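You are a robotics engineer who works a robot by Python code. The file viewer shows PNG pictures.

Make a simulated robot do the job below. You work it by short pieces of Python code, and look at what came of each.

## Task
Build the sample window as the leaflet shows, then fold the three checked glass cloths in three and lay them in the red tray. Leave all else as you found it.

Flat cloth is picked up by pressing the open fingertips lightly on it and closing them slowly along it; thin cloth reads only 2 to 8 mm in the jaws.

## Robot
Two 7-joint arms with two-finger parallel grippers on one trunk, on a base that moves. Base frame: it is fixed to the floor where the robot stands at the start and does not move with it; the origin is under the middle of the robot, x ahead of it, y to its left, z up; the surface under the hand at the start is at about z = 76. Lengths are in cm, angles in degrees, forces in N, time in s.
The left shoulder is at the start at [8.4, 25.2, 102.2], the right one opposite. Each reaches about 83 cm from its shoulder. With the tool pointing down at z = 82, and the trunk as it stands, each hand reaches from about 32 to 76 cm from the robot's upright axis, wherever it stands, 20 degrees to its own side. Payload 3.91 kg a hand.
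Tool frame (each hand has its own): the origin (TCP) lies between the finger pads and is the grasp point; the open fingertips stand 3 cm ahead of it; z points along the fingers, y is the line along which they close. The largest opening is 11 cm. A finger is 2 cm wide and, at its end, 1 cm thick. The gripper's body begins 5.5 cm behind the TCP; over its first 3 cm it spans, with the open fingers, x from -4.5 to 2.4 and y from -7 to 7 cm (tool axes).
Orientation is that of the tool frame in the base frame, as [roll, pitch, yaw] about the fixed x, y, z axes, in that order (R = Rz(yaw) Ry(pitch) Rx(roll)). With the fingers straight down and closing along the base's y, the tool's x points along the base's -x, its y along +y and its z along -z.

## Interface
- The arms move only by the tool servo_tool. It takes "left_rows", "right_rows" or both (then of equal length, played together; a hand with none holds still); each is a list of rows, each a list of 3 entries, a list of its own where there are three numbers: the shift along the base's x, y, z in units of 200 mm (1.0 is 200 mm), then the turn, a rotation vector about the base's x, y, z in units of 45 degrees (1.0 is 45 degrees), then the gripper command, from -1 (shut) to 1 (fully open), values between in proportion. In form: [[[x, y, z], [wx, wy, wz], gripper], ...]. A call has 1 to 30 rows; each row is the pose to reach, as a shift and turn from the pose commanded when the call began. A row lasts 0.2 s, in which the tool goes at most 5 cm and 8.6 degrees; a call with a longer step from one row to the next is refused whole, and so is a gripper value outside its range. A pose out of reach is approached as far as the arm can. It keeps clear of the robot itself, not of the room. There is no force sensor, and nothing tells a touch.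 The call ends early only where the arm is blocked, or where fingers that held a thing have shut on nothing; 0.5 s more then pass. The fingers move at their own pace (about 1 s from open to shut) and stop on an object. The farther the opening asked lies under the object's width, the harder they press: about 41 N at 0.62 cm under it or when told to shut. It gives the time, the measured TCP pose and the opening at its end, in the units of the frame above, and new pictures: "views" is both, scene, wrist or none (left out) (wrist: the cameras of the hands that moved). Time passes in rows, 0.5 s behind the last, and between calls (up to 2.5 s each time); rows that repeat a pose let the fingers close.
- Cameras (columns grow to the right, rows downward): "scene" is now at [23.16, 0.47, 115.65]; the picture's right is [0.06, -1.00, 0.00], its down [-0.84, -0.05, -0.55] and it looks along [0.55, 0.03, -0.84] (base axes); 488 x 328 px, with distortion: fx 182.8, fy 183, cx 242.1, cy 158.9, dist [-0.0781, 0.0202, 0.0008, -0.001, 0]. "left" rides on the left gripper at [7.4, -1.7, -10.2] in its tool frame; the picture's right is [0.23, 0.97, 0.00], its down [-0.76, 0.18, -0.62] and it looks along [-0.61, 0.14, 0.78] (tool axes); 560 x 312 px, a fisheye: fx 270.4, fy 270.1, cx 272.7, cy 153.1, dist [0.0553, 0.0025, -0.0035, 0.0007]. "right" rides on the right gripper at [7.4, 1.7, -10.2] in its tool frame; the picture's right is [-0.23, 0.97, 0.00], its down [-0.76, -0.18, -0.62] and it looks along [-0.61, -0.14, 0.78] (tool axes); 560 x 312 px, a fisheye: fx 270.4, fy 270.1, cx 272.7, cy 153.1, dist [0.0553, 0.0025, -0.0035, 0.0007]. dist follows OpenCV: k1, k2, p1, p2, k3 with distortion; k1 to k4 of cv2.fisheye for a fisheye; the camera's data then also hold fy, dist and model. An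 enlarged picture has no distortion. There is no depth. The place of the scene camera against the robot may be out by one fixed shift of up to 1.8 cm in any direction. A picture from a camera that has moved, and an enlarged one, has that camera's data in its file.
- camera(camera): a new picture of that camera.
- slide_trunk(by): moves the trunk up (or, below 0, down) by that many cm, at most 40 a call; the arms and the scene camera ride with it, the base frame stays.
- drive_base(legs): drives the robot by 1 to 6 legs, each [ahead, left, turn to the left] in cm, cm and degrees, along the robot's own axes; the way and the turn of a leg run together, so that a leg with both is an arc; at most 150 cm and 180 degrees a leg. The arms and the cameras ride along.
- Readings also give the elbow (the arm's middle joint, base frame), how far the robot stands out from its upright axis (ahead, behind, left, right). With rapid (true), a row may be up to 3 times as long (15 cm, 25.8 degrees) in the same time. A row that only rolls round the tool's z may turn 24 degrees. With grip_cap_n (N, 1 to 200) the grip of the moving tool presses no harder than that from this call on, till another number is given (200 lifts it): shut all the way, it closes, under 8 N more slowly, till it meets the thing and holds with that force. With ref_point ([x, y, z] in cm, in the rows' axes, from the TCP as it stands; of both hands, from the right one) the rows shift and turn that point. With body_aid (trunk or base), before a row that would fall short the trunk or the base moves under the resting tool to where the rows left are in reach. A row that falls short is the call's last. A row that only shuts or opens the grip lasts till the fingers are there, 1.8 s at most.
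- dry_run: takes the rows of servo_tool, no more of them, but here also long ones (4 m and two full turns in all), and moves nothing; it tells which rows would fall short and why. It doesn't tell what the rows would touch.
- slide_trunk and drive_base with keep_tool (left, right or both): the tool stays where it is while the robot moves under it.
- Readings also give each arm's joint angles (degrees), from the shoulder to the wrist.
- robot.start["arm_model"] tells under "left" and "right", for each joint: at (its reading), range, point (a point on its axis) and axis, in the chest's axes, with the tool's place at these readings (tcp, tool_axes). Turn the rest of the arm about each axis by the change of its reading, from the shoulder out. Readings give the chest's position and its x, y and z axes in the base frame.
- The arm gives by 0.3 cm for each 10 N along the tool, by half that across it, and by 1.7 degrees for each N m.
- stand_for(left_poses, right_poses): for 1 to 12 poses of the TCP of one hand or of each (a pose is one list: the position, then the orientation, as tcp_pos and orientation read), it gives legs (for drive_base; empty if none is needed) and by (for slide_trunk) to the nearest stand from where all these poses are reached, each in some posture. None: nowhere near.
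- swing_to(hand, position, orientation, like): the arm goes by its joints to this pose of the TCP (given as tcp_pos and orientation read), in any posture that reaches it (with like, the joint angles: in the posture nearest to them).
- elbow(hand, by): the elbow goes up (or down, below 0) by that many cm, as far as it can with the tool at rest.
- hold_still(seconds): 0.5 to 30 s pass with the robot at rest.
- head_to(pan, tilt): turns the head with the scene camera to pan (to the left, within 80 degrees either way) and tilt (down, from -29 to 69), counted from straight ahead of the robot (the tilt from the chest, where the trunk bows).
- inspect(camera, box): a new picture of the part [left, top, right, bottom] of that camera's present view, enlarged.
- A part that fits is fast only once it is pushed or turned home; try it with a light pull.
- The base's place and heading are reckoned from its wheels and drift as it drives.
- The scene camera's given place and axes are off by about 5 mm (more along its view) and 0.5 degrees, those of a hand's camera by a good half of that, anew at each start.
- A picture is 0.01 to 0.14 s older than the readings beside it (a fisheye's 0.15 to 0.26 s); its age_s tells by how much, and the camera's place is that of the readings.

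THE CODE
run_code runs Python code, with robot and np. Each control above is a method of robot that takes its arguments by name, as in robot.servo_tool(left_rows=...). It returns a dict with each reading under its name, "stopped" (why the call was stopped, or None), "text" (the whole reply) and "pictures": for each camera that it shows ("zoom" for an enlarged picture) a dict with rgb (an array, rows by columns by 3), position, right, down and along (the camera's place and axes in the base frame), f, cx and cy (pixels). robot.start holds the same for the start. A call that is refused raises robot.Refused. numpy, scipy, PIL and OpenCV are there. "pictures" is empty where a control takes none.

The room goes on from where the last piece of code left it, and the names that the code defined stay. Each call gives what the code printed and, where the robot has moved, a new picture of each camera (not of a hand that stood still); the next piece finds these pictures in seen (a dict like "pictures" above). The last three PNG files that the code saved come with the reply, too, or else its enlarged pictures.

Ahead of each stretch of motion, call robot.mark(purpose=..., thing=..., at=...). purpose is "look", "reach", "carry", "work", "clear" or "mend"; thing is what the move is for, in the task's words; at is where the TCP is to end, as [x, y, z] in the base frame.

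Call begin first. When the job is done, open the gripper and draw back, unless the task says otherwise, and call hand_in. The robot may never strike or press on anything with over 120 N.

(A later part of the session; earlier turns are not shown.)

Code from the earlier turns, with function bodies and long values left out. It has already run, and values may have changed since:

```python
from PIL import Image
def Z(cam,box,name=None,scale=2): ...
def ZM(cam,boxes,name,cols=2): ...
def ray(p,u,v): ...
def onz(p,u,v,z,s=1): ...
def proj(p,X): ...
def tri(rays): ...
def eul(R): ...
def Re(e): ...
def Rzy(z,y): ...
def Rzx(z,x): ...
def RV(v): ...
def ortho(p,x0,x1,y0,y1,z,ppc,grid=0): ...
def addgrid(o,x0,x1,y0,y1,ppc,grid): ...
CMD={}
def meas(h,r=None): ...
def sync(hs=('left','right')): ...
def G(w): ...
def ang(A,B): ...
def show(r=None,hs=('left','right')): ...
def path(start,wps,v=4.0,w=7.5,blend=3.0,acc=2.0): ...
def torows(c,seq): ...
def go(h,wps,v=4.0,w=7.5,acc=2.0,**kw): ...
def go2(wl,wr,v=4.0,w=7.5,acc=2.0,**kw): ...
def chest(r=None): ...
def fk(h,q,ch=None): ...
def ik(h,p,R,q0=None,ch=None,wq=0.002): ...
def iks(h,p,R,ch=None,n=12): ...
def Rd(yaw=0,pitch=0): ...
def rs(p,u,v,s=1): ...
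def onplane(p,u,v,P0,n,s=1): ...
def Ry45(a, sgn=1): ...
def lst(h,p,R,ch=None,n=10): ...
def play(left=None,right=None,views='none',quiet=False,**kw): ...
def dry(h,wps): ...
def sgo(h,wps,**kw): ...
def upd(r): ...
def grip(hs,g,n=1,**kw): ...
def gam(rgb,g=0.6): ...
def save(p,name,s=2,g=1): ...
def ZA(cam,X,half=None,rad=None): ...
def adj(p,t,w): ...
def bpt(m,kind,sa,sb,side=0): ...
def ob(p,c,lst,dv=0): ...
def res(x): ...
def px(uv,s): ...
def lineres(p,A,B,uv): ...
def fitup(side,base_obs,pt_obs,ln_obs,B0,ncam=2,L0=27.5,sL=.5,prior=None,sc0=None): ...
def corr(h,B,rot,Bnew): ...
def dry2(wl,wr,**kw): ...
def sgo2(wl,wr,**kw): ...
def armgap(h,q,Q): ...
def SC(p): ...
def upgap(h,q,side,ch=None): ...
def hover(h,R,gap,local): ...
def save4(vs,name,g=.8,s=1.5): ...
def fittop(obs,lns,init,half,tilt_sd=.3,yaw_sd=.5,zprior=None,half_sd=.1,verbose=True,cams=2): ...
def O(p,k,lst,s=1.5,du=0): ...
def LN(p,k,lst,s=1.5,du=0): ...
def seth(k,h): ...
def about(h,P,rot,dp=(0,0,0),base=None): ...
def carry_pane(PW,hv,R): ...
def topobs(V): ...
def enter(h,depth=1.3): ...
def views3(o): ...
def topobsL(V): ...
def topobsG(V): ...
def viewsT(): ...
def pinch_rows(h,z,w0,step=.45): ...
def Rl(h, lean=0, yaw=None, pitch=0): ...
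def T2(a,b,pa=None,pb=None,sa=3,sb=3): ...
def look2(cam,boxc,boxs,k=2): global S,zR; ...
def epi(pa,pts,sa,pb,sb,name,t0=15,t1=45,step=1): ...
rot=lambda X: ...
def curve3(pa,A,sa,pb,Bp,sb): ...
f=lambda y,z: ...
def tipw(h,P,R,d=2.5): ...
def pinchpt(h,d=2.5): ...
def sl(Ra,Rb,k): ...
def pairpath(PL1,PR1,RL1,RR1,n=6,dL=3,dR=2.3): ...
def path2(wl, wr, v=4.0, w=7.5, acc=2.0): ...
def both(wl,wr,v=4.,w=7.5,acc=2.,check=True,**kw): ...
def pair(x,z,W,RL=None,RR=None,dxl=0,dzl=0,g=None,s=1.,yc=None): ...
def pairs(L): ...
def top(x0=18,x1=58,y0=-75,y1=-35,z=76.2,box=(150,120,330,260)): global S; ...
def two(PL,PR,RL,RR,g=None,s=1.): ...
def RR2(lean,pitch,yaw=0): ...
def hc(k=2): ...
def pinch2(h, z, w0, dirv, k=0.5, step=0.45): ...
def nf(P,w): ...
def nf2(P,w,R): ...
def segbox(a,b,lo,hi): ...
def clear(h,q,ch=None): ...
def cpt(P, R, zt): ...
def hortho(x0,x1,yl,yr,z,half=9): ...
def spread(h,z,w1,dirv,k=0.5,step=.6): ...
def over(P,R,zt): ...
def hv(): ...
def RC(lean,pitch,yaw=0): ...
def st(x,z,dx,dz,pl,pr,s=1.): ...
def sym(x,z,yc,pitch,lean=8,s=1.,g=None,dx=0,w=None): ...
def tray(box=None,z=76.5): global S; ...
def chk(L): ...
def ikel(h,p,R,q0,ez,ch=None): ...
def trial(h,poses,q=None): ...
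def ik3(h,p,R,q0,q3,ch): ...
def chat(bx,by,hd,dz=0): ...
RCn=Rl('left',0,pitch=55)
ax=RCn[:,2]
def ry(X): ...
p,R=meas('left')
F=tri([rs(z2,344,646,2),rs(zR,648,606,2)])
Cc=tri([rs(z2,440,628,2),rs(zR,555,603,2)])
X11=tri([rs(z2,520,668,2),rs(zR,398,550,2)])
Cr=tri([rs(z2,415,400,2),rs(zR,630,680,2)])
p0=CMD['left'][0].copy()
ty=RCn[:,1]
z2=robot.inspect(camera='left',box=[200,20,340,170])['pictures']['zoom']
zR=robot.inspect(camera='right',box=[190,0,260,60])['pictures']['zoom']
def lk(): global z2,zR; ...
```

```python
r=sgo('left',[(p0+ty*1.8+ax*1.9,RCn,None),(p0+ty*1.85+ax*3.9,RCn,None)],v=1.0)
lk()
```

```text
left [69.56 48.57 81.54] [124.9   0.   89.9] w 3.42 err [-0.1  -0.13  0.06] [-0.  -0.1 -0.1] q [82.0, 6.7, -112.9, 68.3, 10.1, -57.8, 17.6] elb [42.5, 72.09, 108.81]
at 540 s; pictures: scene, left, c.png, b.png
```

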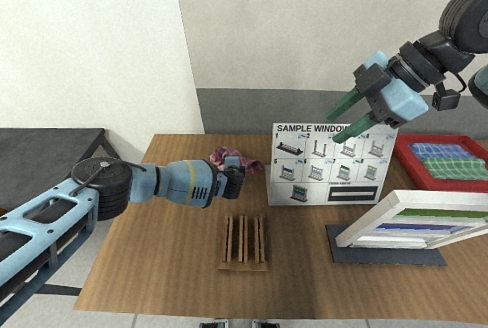

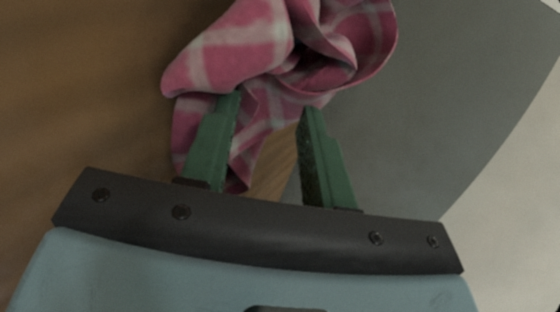

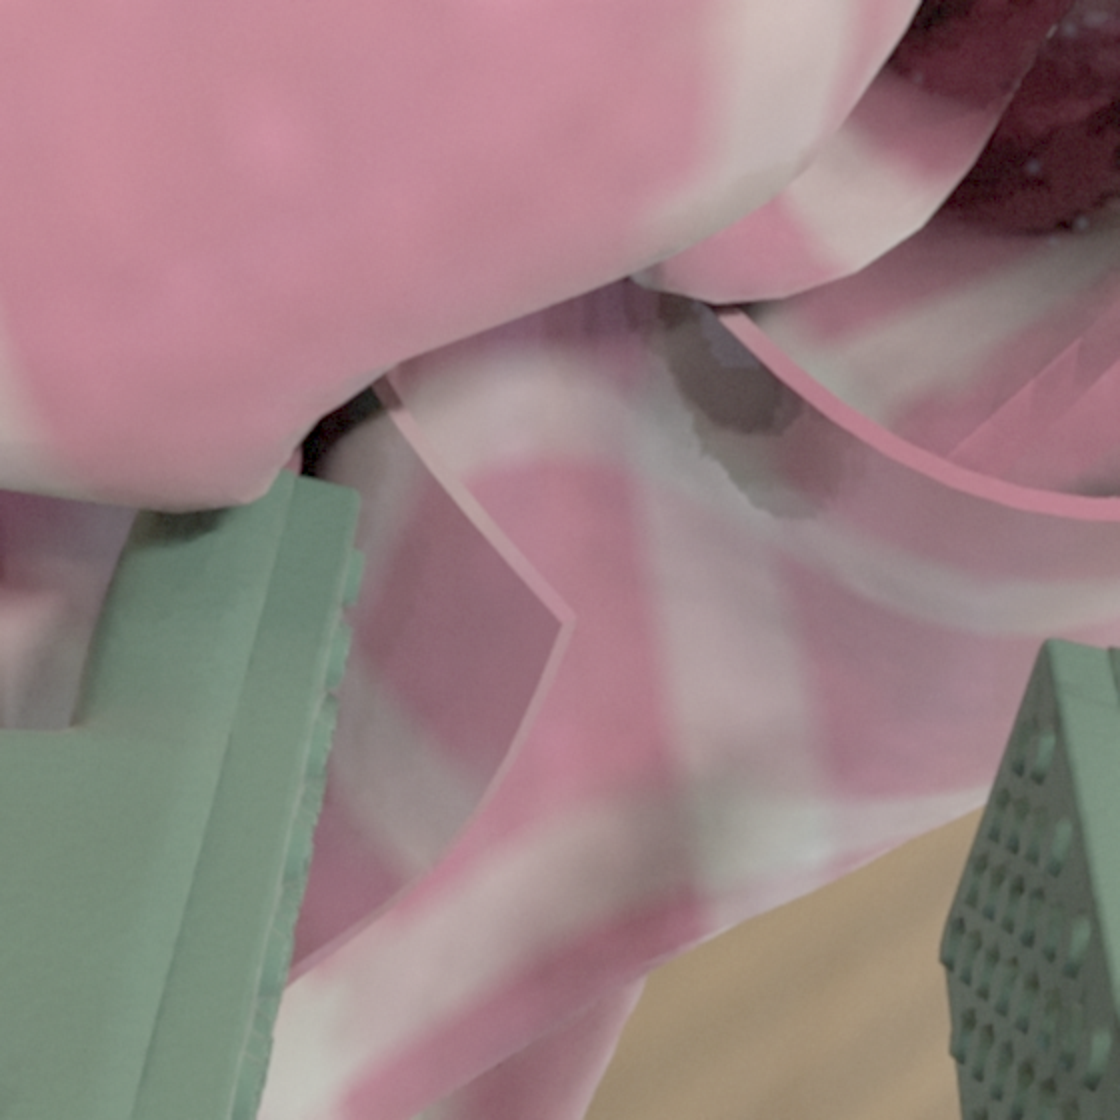

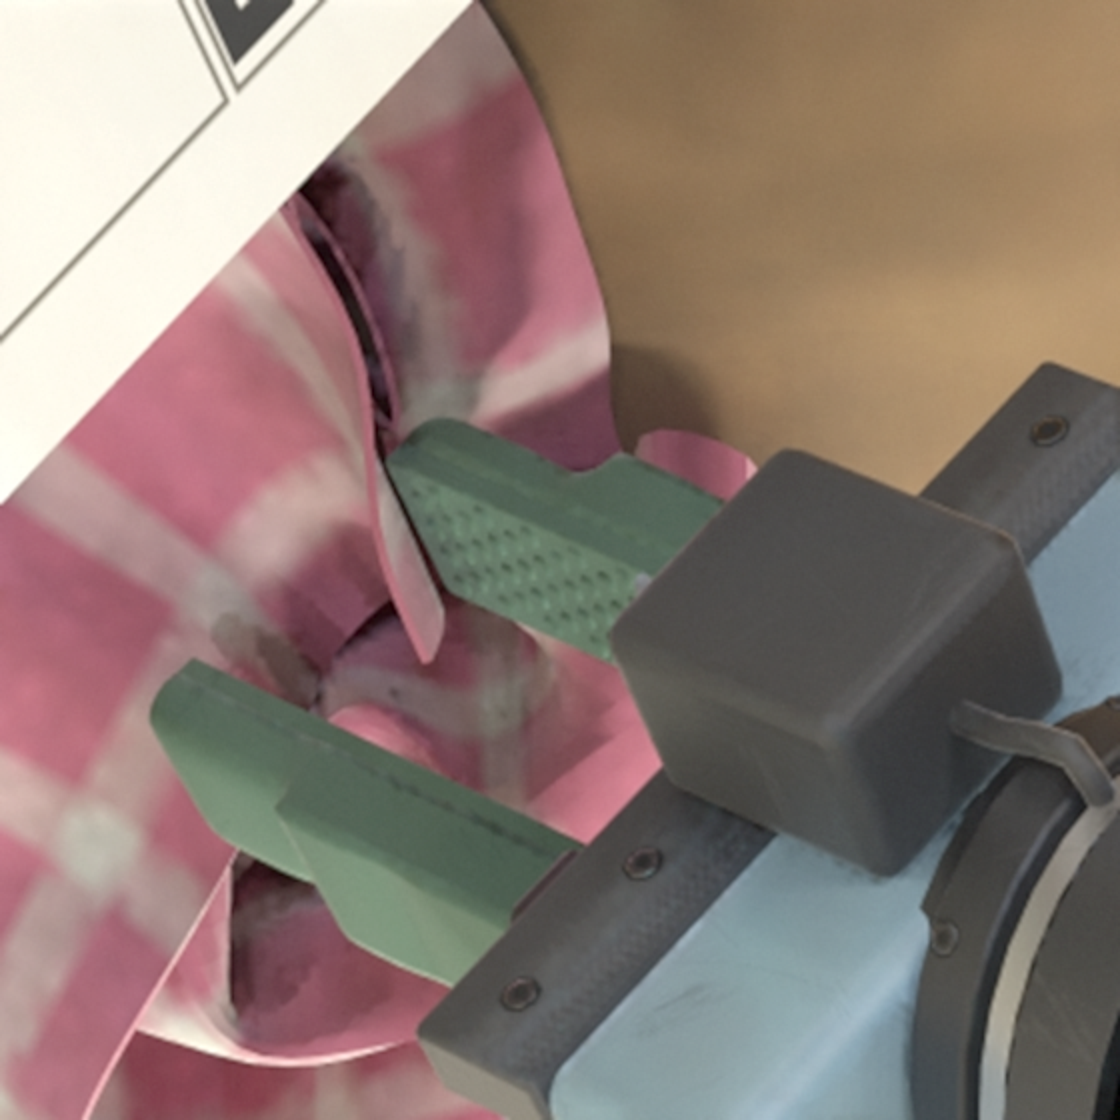

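```python
p,R=meas('left')
F=tri([rs(z2,360,490,2),rs(zR,445,592,2)]);Cc=tri([rs(z2,572,622,2),rs(zR,426,660,2)]);H=tri([rs(z2,435,868,2),rs(zR,378,545,2)]);X21=tri([rs(z2,700,490,2),rs(zR,222,595,2)])
for nm,t in (('F',F),('C',Cc),('hem',H),('x21',X21)): print(nm,np.round(t[0],2),np.round(t[1],2),'rel world',np.round(t[0]-F[0],2),'rel',np.round(R.T@(t[0]-F[0]),2))
```

```text
F [71.55 49.   77.61] [0.14 0.14] rel world [0. 0. 0.] rel [0. 0. 0.]
C [71.54 48.9  79.04] [0.18 0.18] rel world [-0.02 -0.09  1.43] rel [-0.09  1.17 -0.83]
hem [71.45 47.27 78.75] [0.02 0.02] rel world [-0.11 -1.73  1.14] rel [-1.73  0.87 -0.74]
x21 [74.4  48.39 77.99] [0.21 0.21] rel world [ 2.85 -0.61  0.38] rel [-0.61  1.94  2.12]
at 540 s; pictures: none, as the robot has not moved
```

```python
Ft=CMD['left'][0]+3.2*ax-1.71*ty
def atF(F,pit,w):
    R=Rl('left',0,pitch=pit);return (F-3.2*R[:,2]+w/2*R[:,1],R,G(w))
robot.mark(purpose='reach',thing='pink glass cloth, top corner',at=list(np.round(atF(Ft+[-.3,0,-.8],14,1.9)[0],1)))
W1=[atF(Ft+[-.1,0,0],42,3.0),atF(Ft+[-.25,0,0],28,2.3),atF(Ft+[-.3,0,-.1],16,1.9),atF(Ft+[-.3,0,-.85],14,1.9)+(.3,)]
trial('left',[(w[0],w[1]) for w in W1])
r=sgo('left',W1,v=2,w=6)
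lk()
```

```text
0.0 [  85.    6. -110.   65.   31.  -53.    2.] [ 43.  72. 111.] [36.4, 11.7]
   0.0 [  86.    4. -106.   55.   54.  -53.  -19.] [ 44.  70. 111.] [38.3, 11.7]
   0.0 [ 85.  -3. -99.  38.  70. -58. -41.] [ 43.  66. 111.] [40.6, 11.7]
   0.0 [ 83.  -6. -98.  30.  73. -58. -46.] [ 43.  64. 110.] [41.0, 11.7]
left [71.07 48.6  80.84] [165.9  -0.1  89.8] w 1.94 err [-0.08 -0.1   0.11] [ 0.1 -0.1 -0.2] q [83.6, -6.1, -98.7, 30.5, 73.8, -58.3, -46.1] elb [42.5, 64.4, 110.61]
at 543 s; pictures: scene, left, c.png, b.png
```

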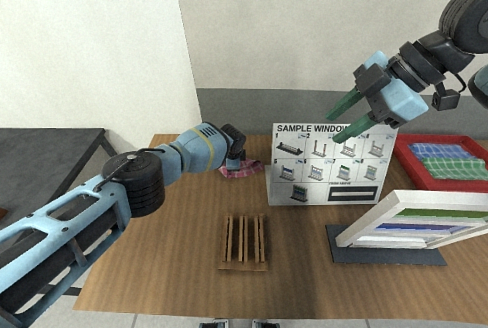

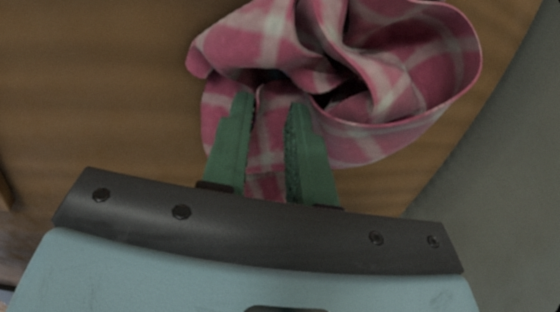

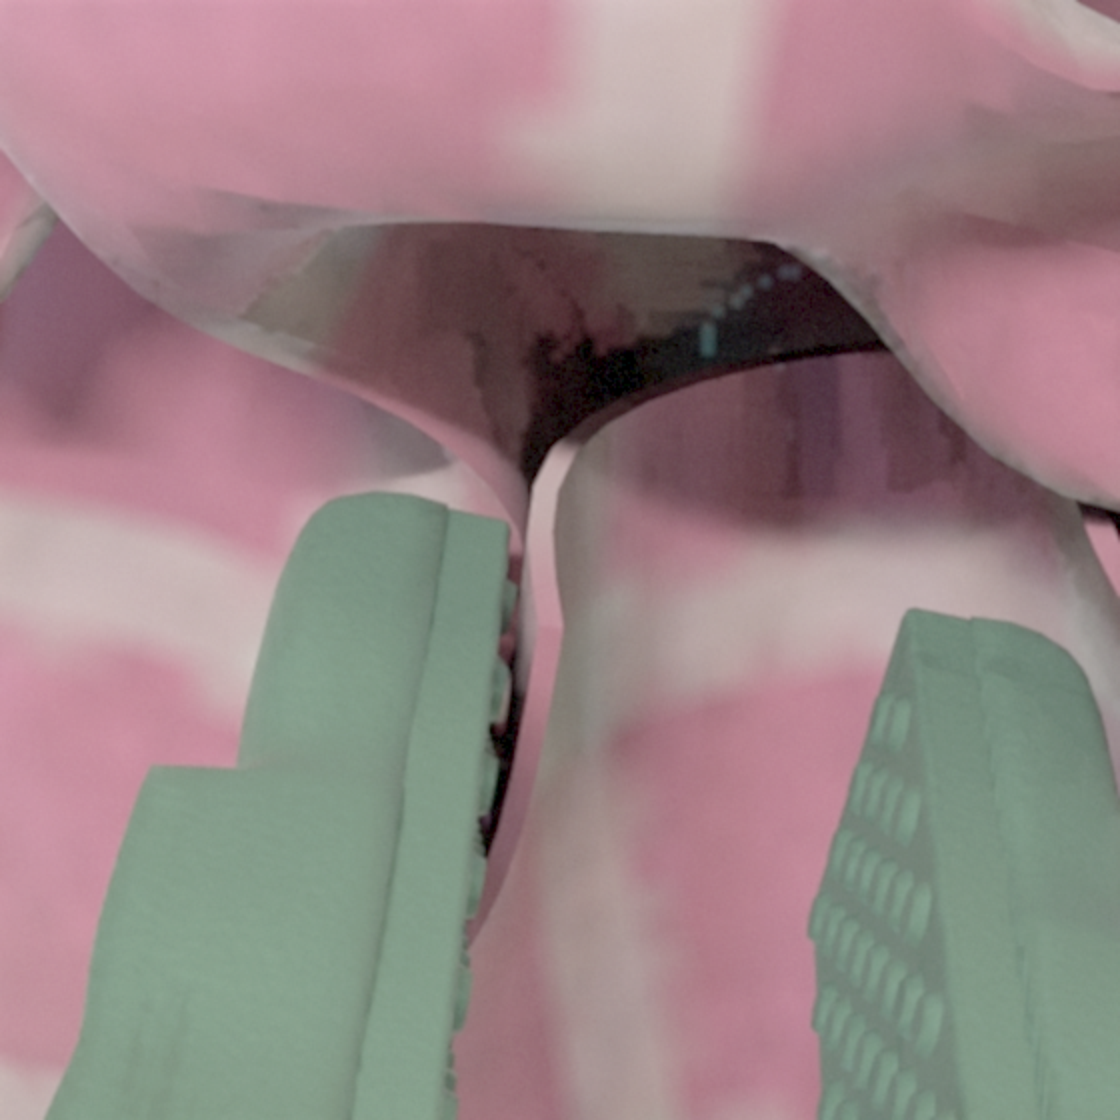

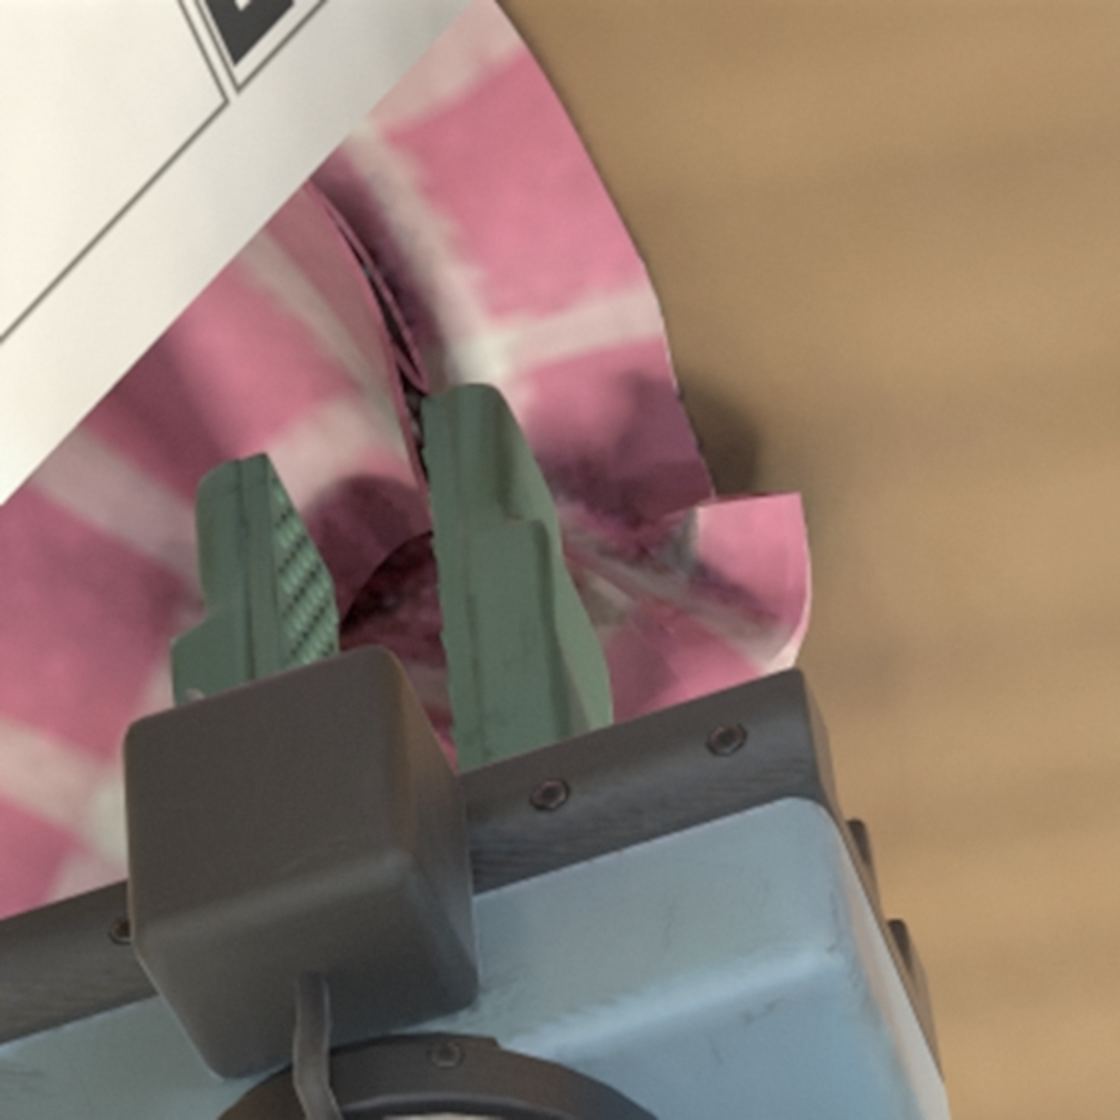

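```python
Fq=Ft+[-.3,0,-.85]
rows=[atF(Fq,14,1.5),atF(Fq,14,1.1),atF(Fq,14,.7)];a=atF(Fq,14,.3);rows+=[(a[0],a[1],-1)]*3
r=play(left=rows)
lk();Image.open('c.png').save('a.png')
robot.mark(purpose='carry',thing='pink glass cloth, by its corner',at=[68,50,85])
r=sgo('left',[(CMD['left'][0]+[-.5,.3,2],None,None,.5),(CMD['left'][0]+[-2.5,1.5,4.5],None,None)],v=2)
z2=robot.inspect(camera='left',box=[190,10,370,190])['pictures']['zoom'];Image.fromarray(gam(z2['rgb'],.6)).resize((1120,1120),Image.BICUBIC).save('c.png')
zR=robot.inspect(camera='right',box=[180,0,270,80])['pictures']['zoom'];Image.fromarray(gam(zR['rgb'],.75)).resize((1120,1120),Image.BICUBIC).save('b.png')
```

```text
left [70.31 48.64 80.62] [165.9  -0.1  89.8] w 0.19 err [-0.06 -0.06  0.09] [ 0.1 -0.1 -0.2] q [83.8, -3.7, -99.5, 36.1, 72.4, -58.7, -42.4] elb [42.78, 65.81, 110.62]
left [67.83 50.15 85.13] [166.    0.   89.9] w 0.19 err [-0.04 -0.05  0.1 ] [ 0.   0.  -0.1] q [90.6, 7.4, -102.5, 60.3, 71.5, -63.3, -29.5] elb [44.38, 72.3, 113.99]
at 546 s; pictures: scene, left, a.png, c.png, b.png
```

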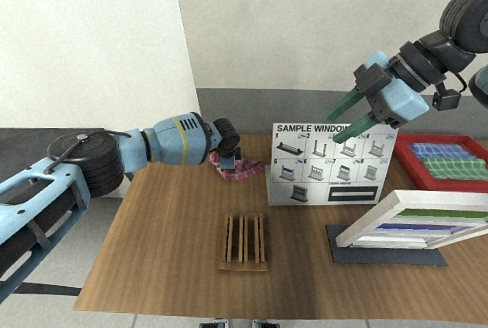

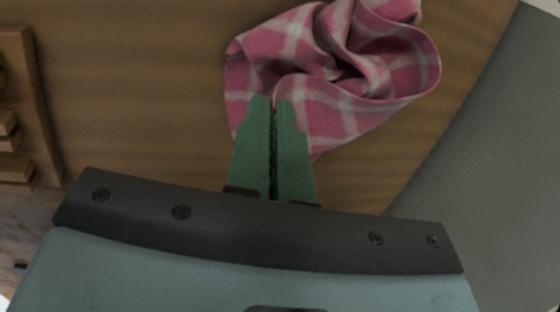

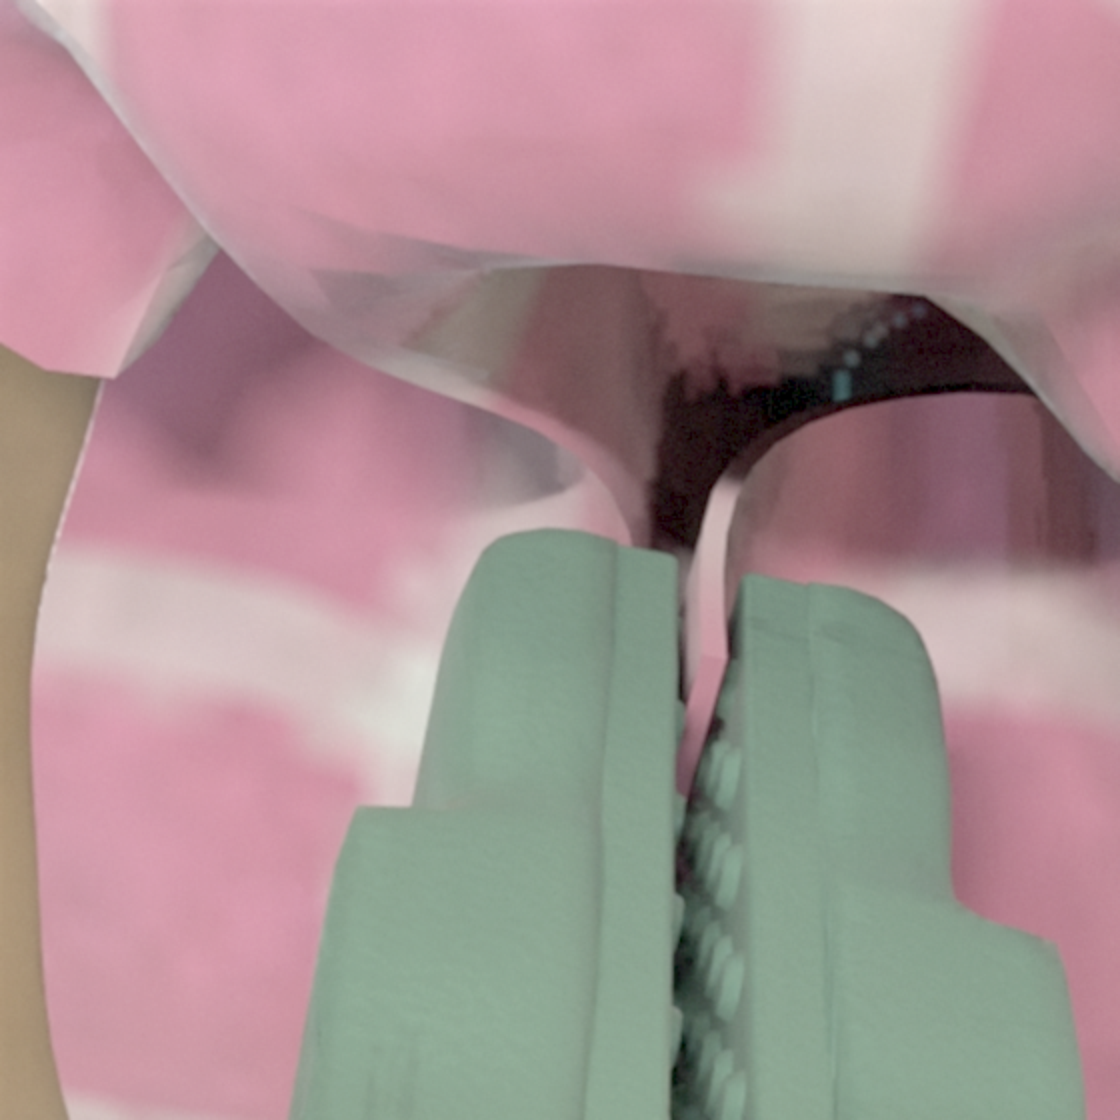

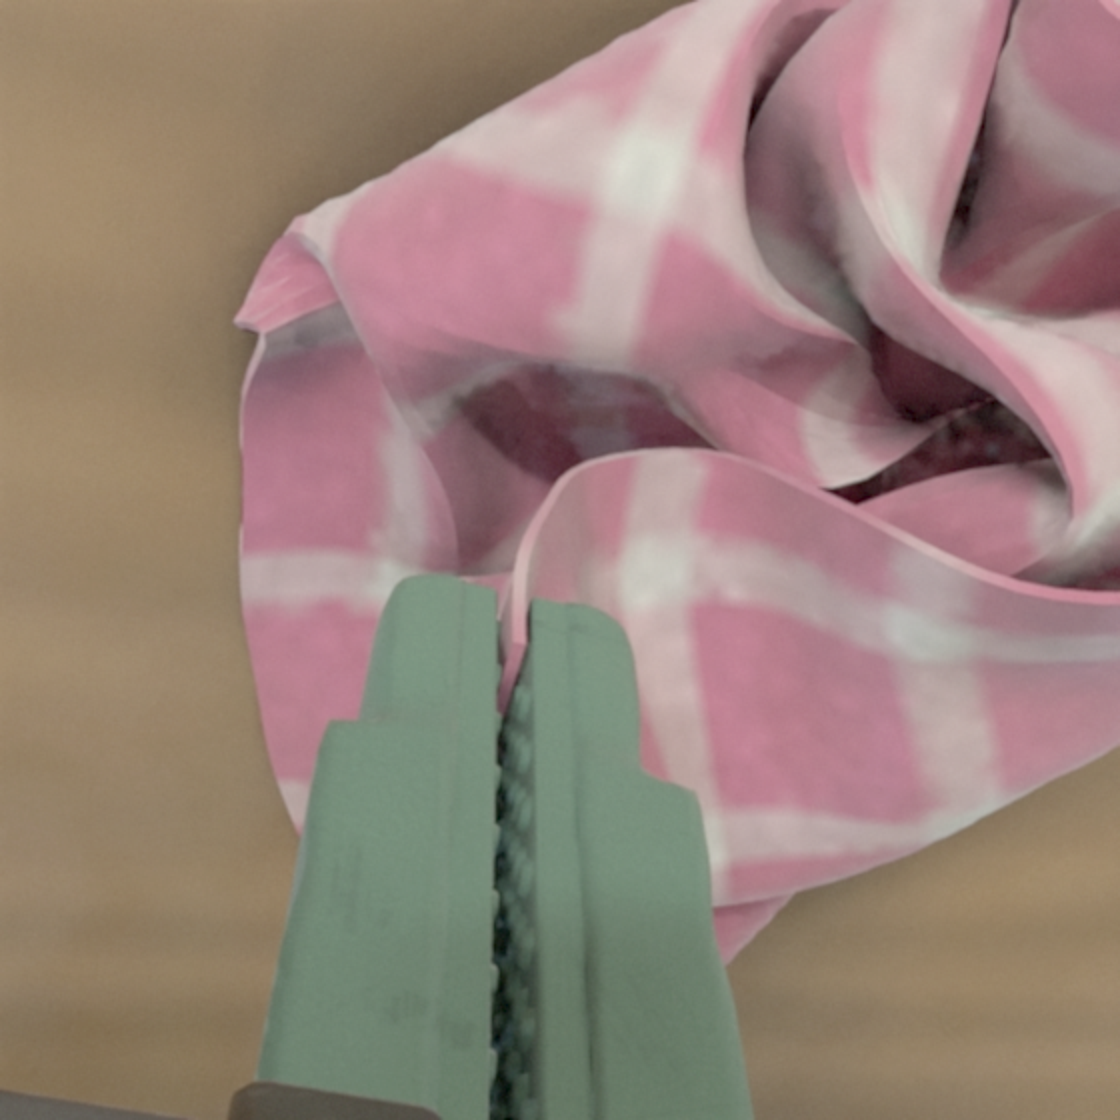

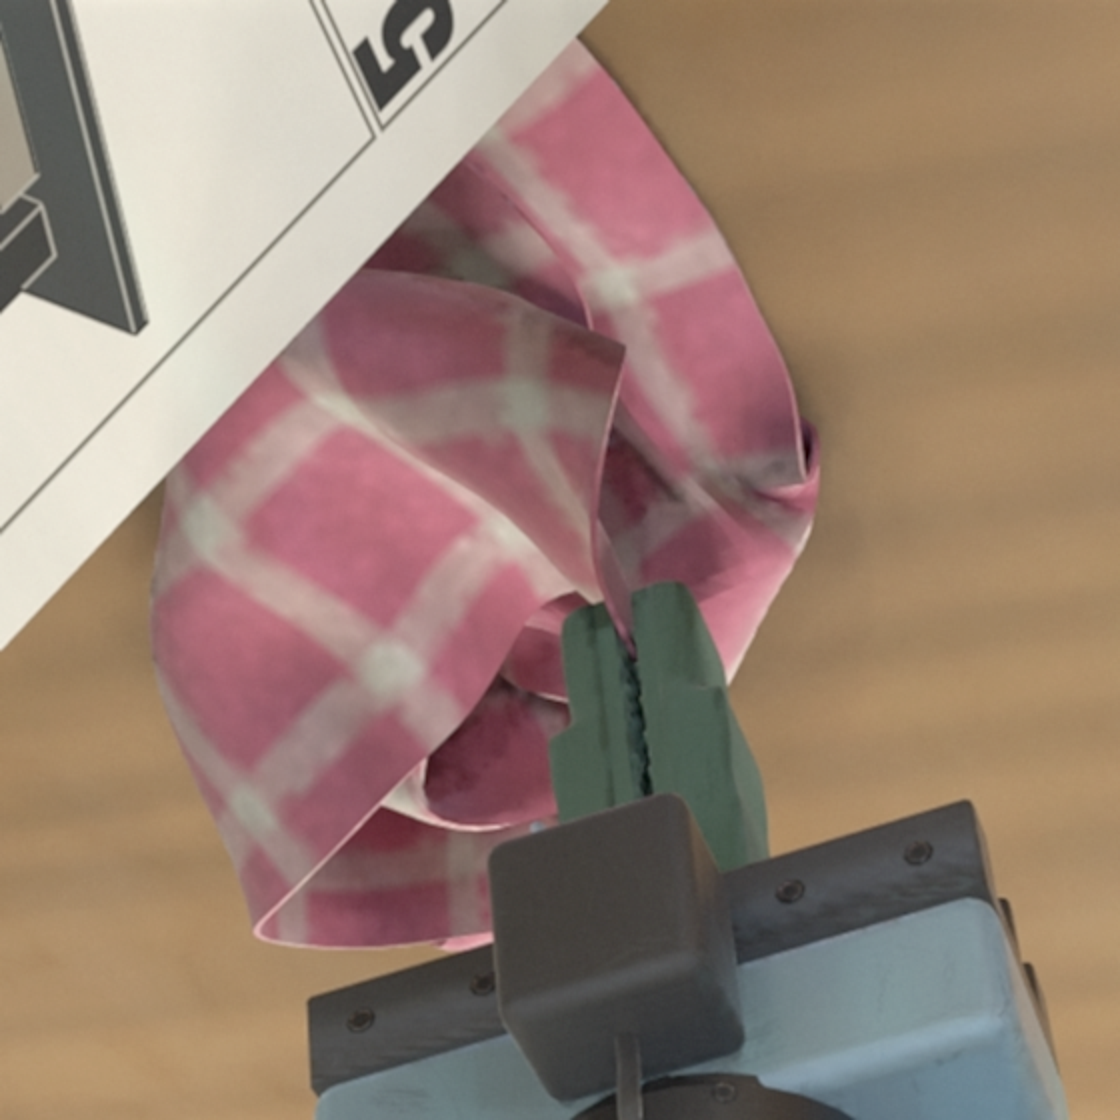

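```python
R1=Rl('left',14,pitch=12)
robot.mark(purpose='carry',thing='pink glass cloth, by its corner',at=[59,66,97])
r=sgo('left',[(tipw('left',(65,55,90),R1,3),R1,None),(tipw('left',(60,65,94),R1,3),R1,None)],v=2.5)
S=SC(ZA('scene',[68,54,82],half=42));save(S,'a.png',3)
Image.fromarray(gam(ortho(S,52,88,34,74,76.1,28,2),.8)).save('b.png')
```

```text
left [59.38 65.65 96.96] [167.7  13.5  87.1] w 0.19 err [-0.01 -0.08  0.11] [0.19 0.04 0.05] q [98.6, 48.5, -95.2, 104.3, 81.1, -63.4, -34.2] elb [36.3, 93.79, 119.88]
at 549 s; pictures: scene, left, a.png, b.png
```

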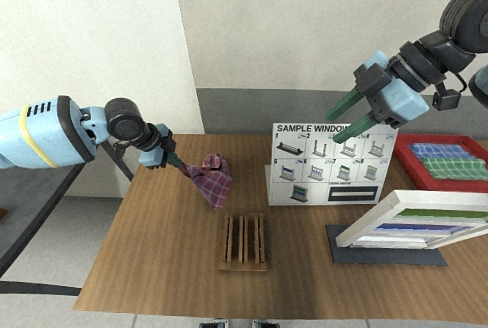

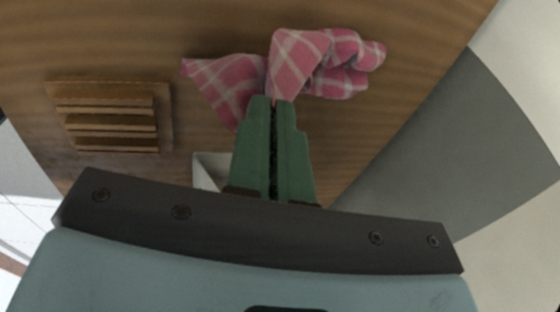

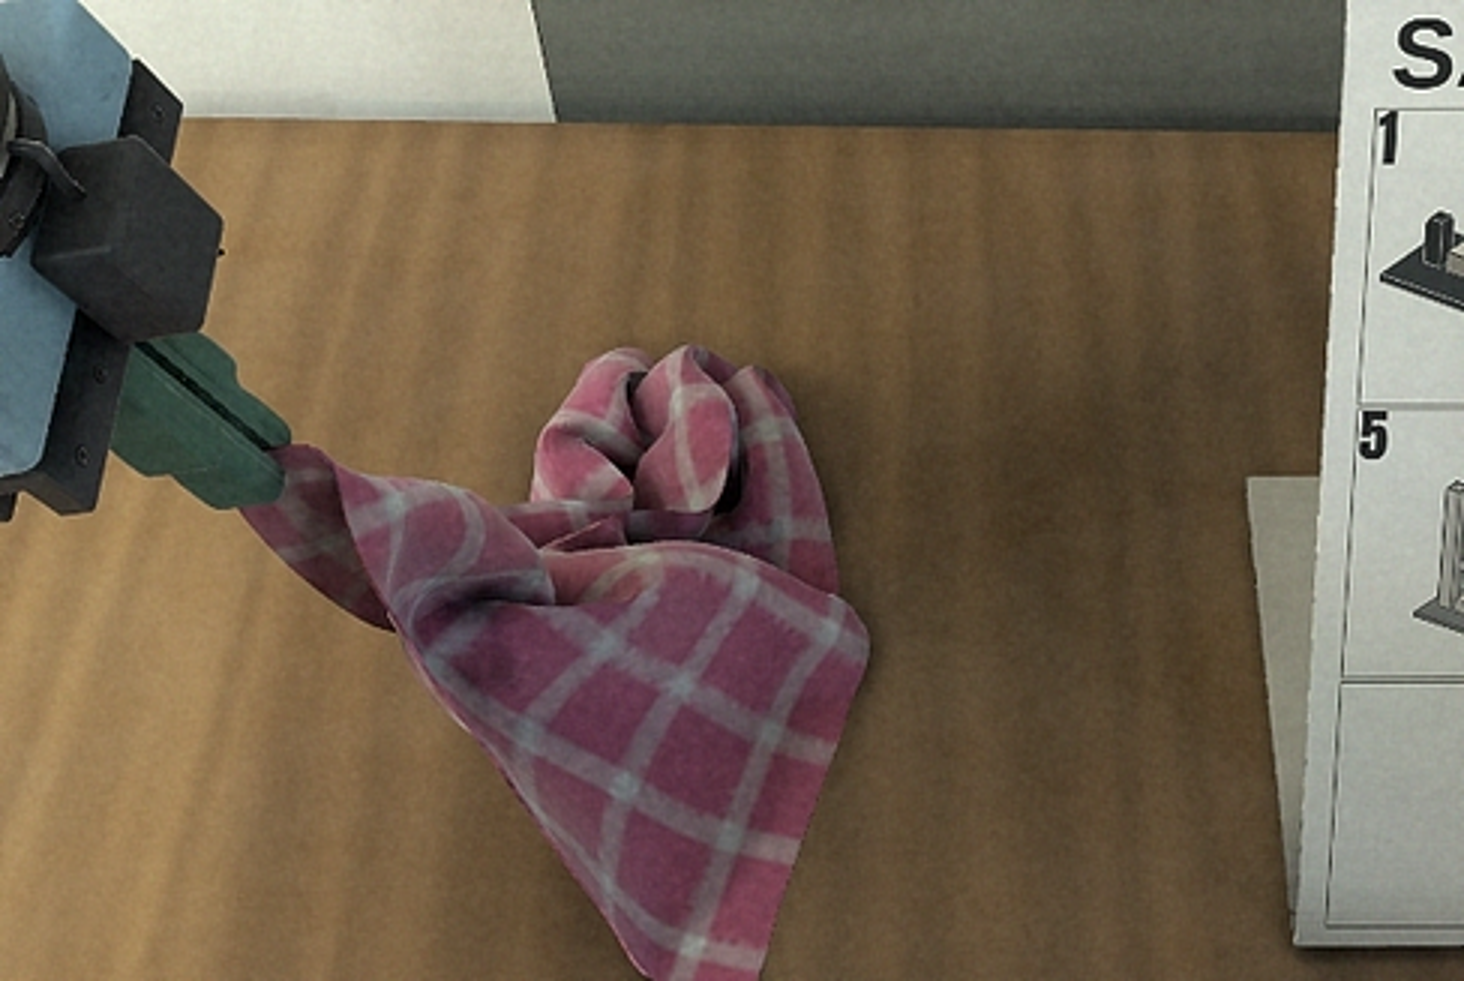

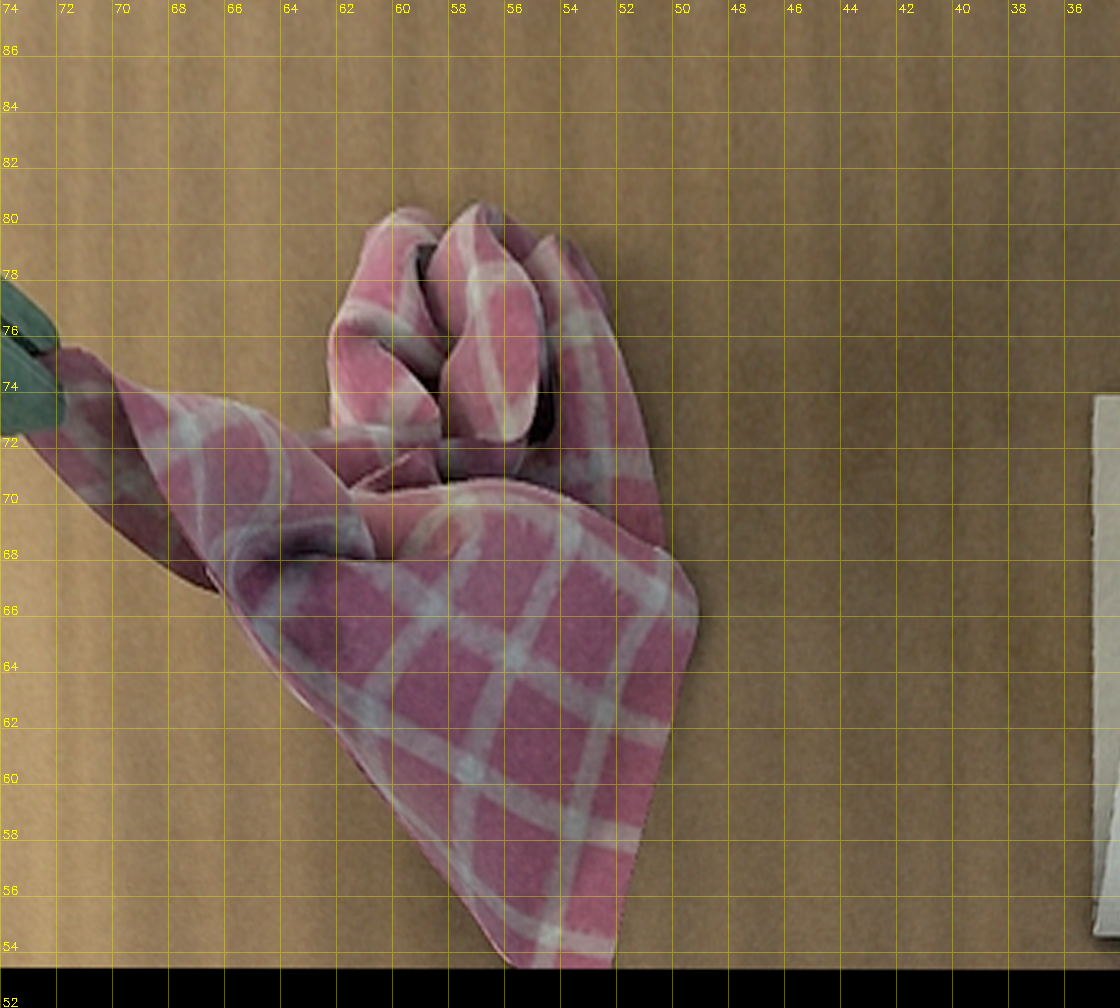

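```python
S=SC(ZA('scene',[60,57,82],half=42));save(S,'a.png',3)
zR=ZA('right',[57,57,82],rad=22);save(zR,'b.png',2)
zL=ZA('left',[57,55,80],rad=14);Image.fromarray(gam(zL['rgb'],.6)).resize((1120,1120),Image.BICUBIC).save('c.png')
```

```text
at 549 s; pictures: a.png, b.png, c.png
```

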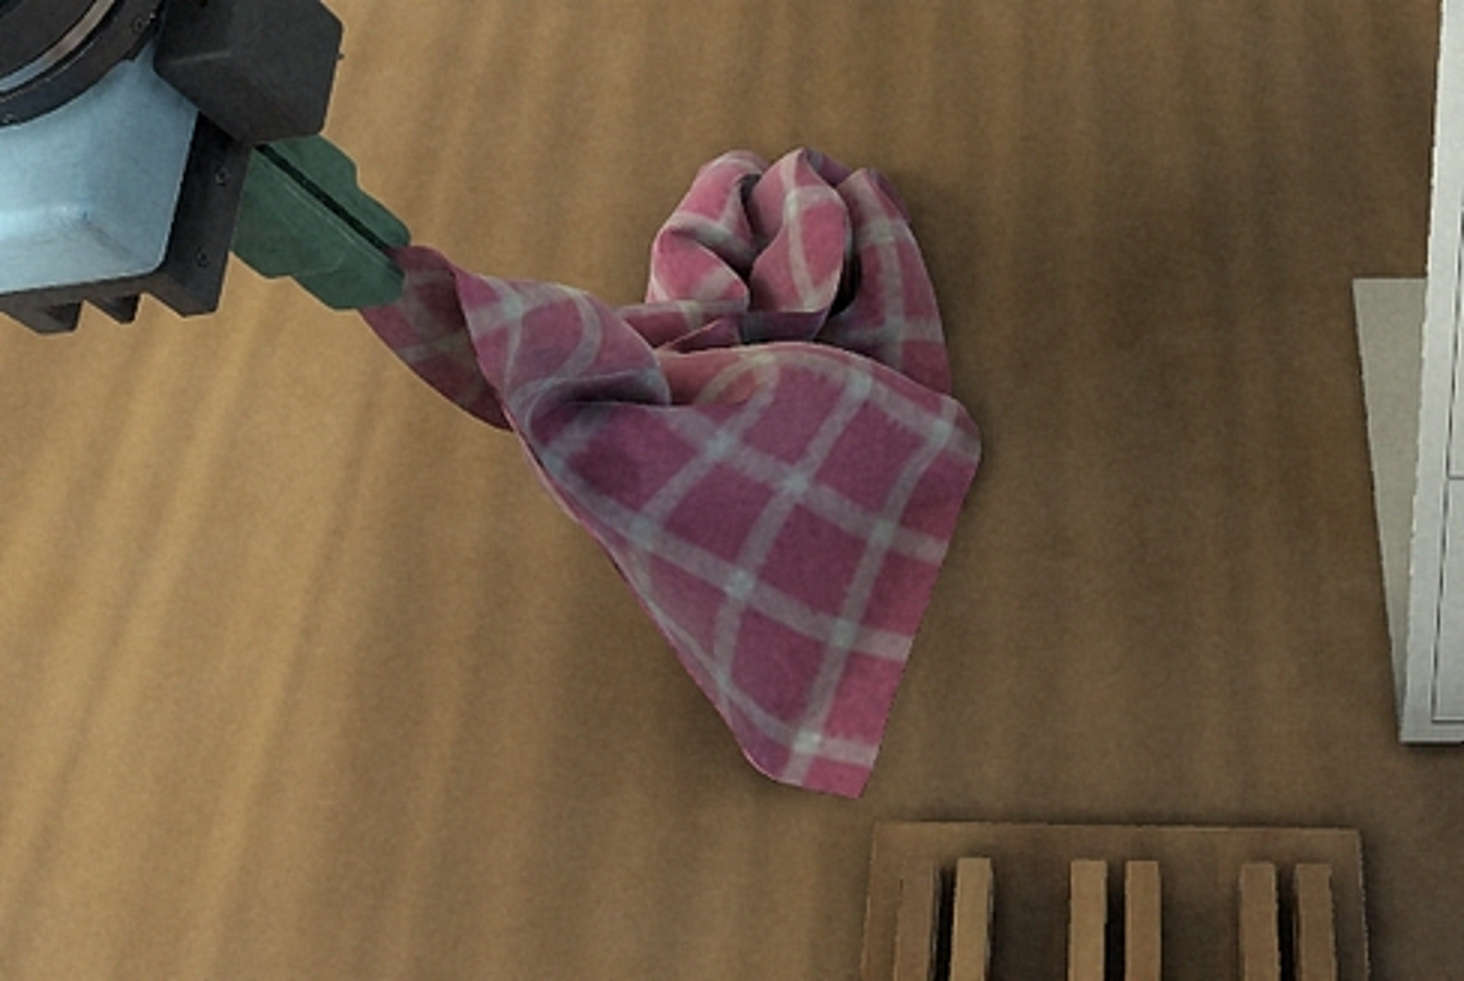

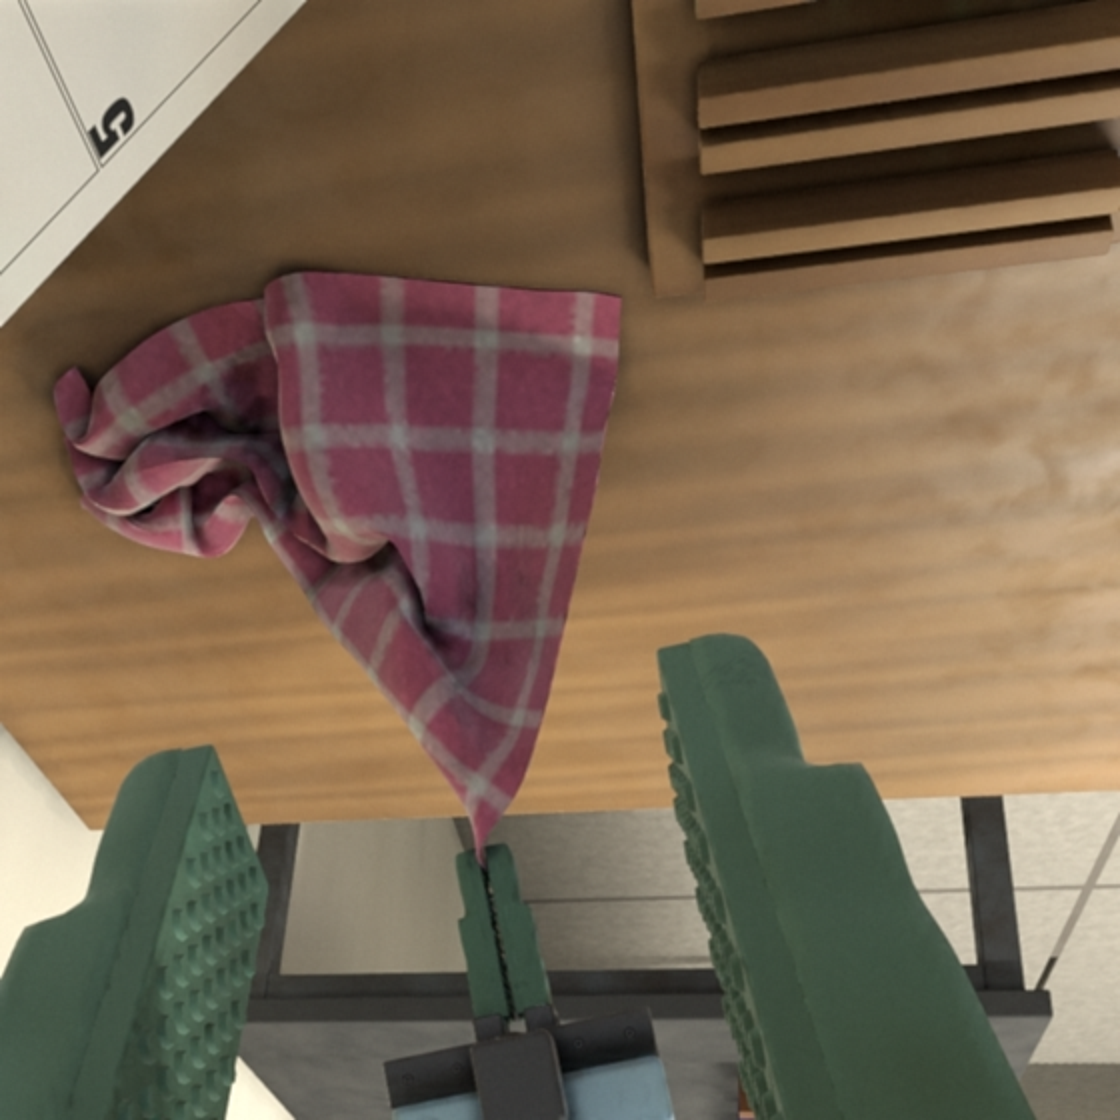

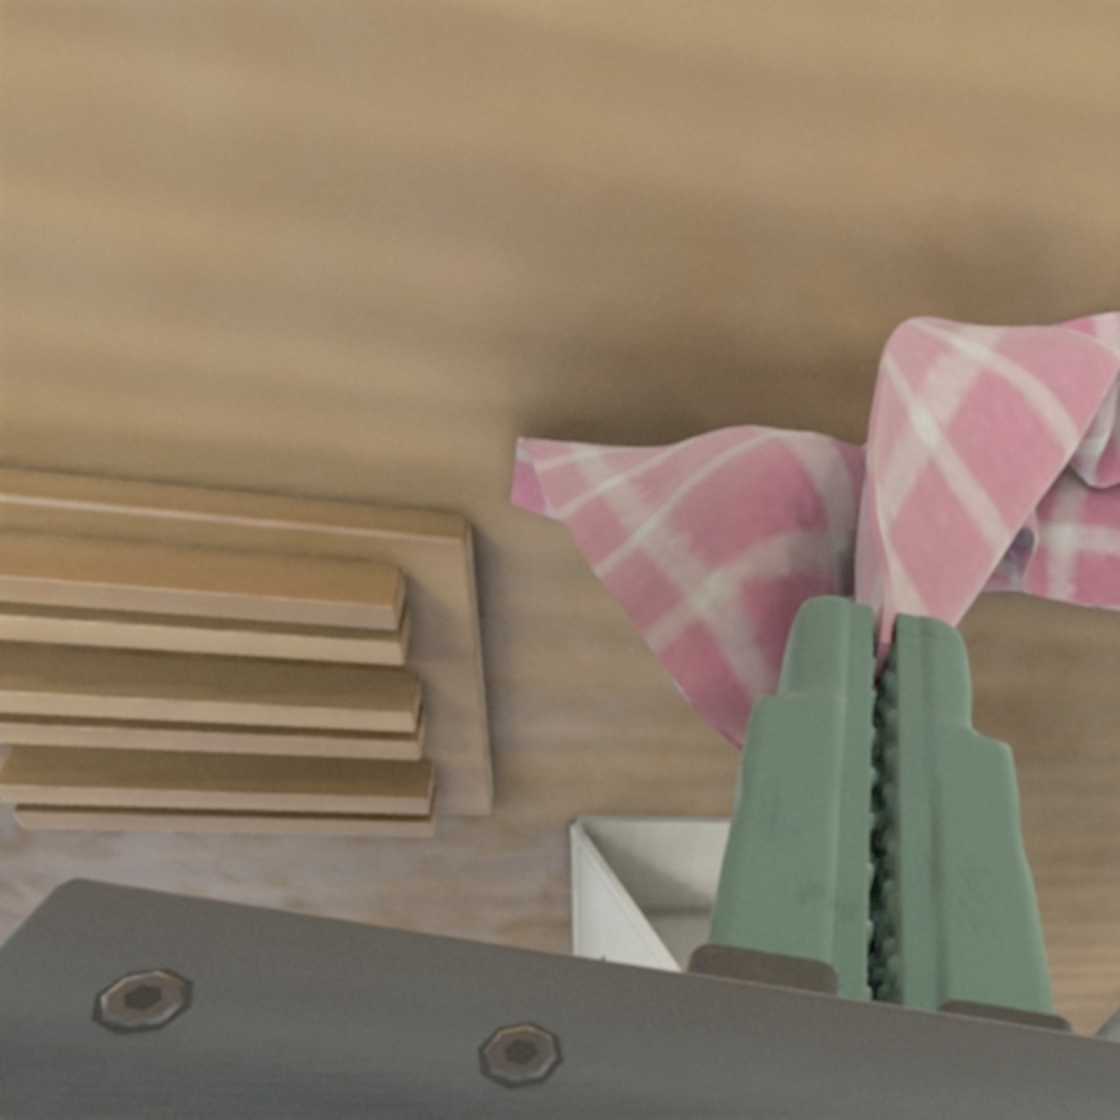

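```python
robot.mark(purpose='carry',thing='pink glass cloth, by its corner',at=[57.5,85,88])
R1=Rl('left',18,pitch=10)
r=sgo('left',[(tipw('left',(57.5,73.5,85),R1,3),R1,None)],v=2.5)
r=robot.drive_base(legs=[[0.5,10.4,0]]);upd(r);print(r['stopped'],r['robot x, y, heading']);sync();CMD['left'][2]=-1;show()
S=SC(ZA('scene',[62,68,80],half=42));save(S,'a.png',3)
Image.fromarray(gam(ortho(S,46,82,52,90,76.1,28,2),.8)).save('b.png')
```

```text
left [56.95 74.31 87.9 ] [169.2  17.6  86.5] w 0.19 err [-0.05 -0.12  0.09] [ 0.1  -0.29 -0.18] q [88.5, 58.9, -97.9, 99.7, 85.2, -50.6, -52.1] elb [31.0, 97.88, 116.8]
None [9.86, 56.51, 0.3]
left [57.48 84.74 87.88] [169.2  17.6  86.4] w 0.19 err [0. 0. 0.] [0. 0. 0.] q [88.5, 58.9, -97.9, 99.8, 85.2, -50.6, -52.1] elb [31.58, 108.3, 116.78]
right [ 51.79  36.01 118.04] [-168.9   24.5  -85.7] w 4.64 err [0. 0. 0.] [0. 0. 0.] q [99.1, 56.5, -59.9, 117.8, 102.4, -87.1, -29.0] elb [33.1, 4.61, 122.21]
at 553 s; pictures: scene, right, left, a.png, b.png
```

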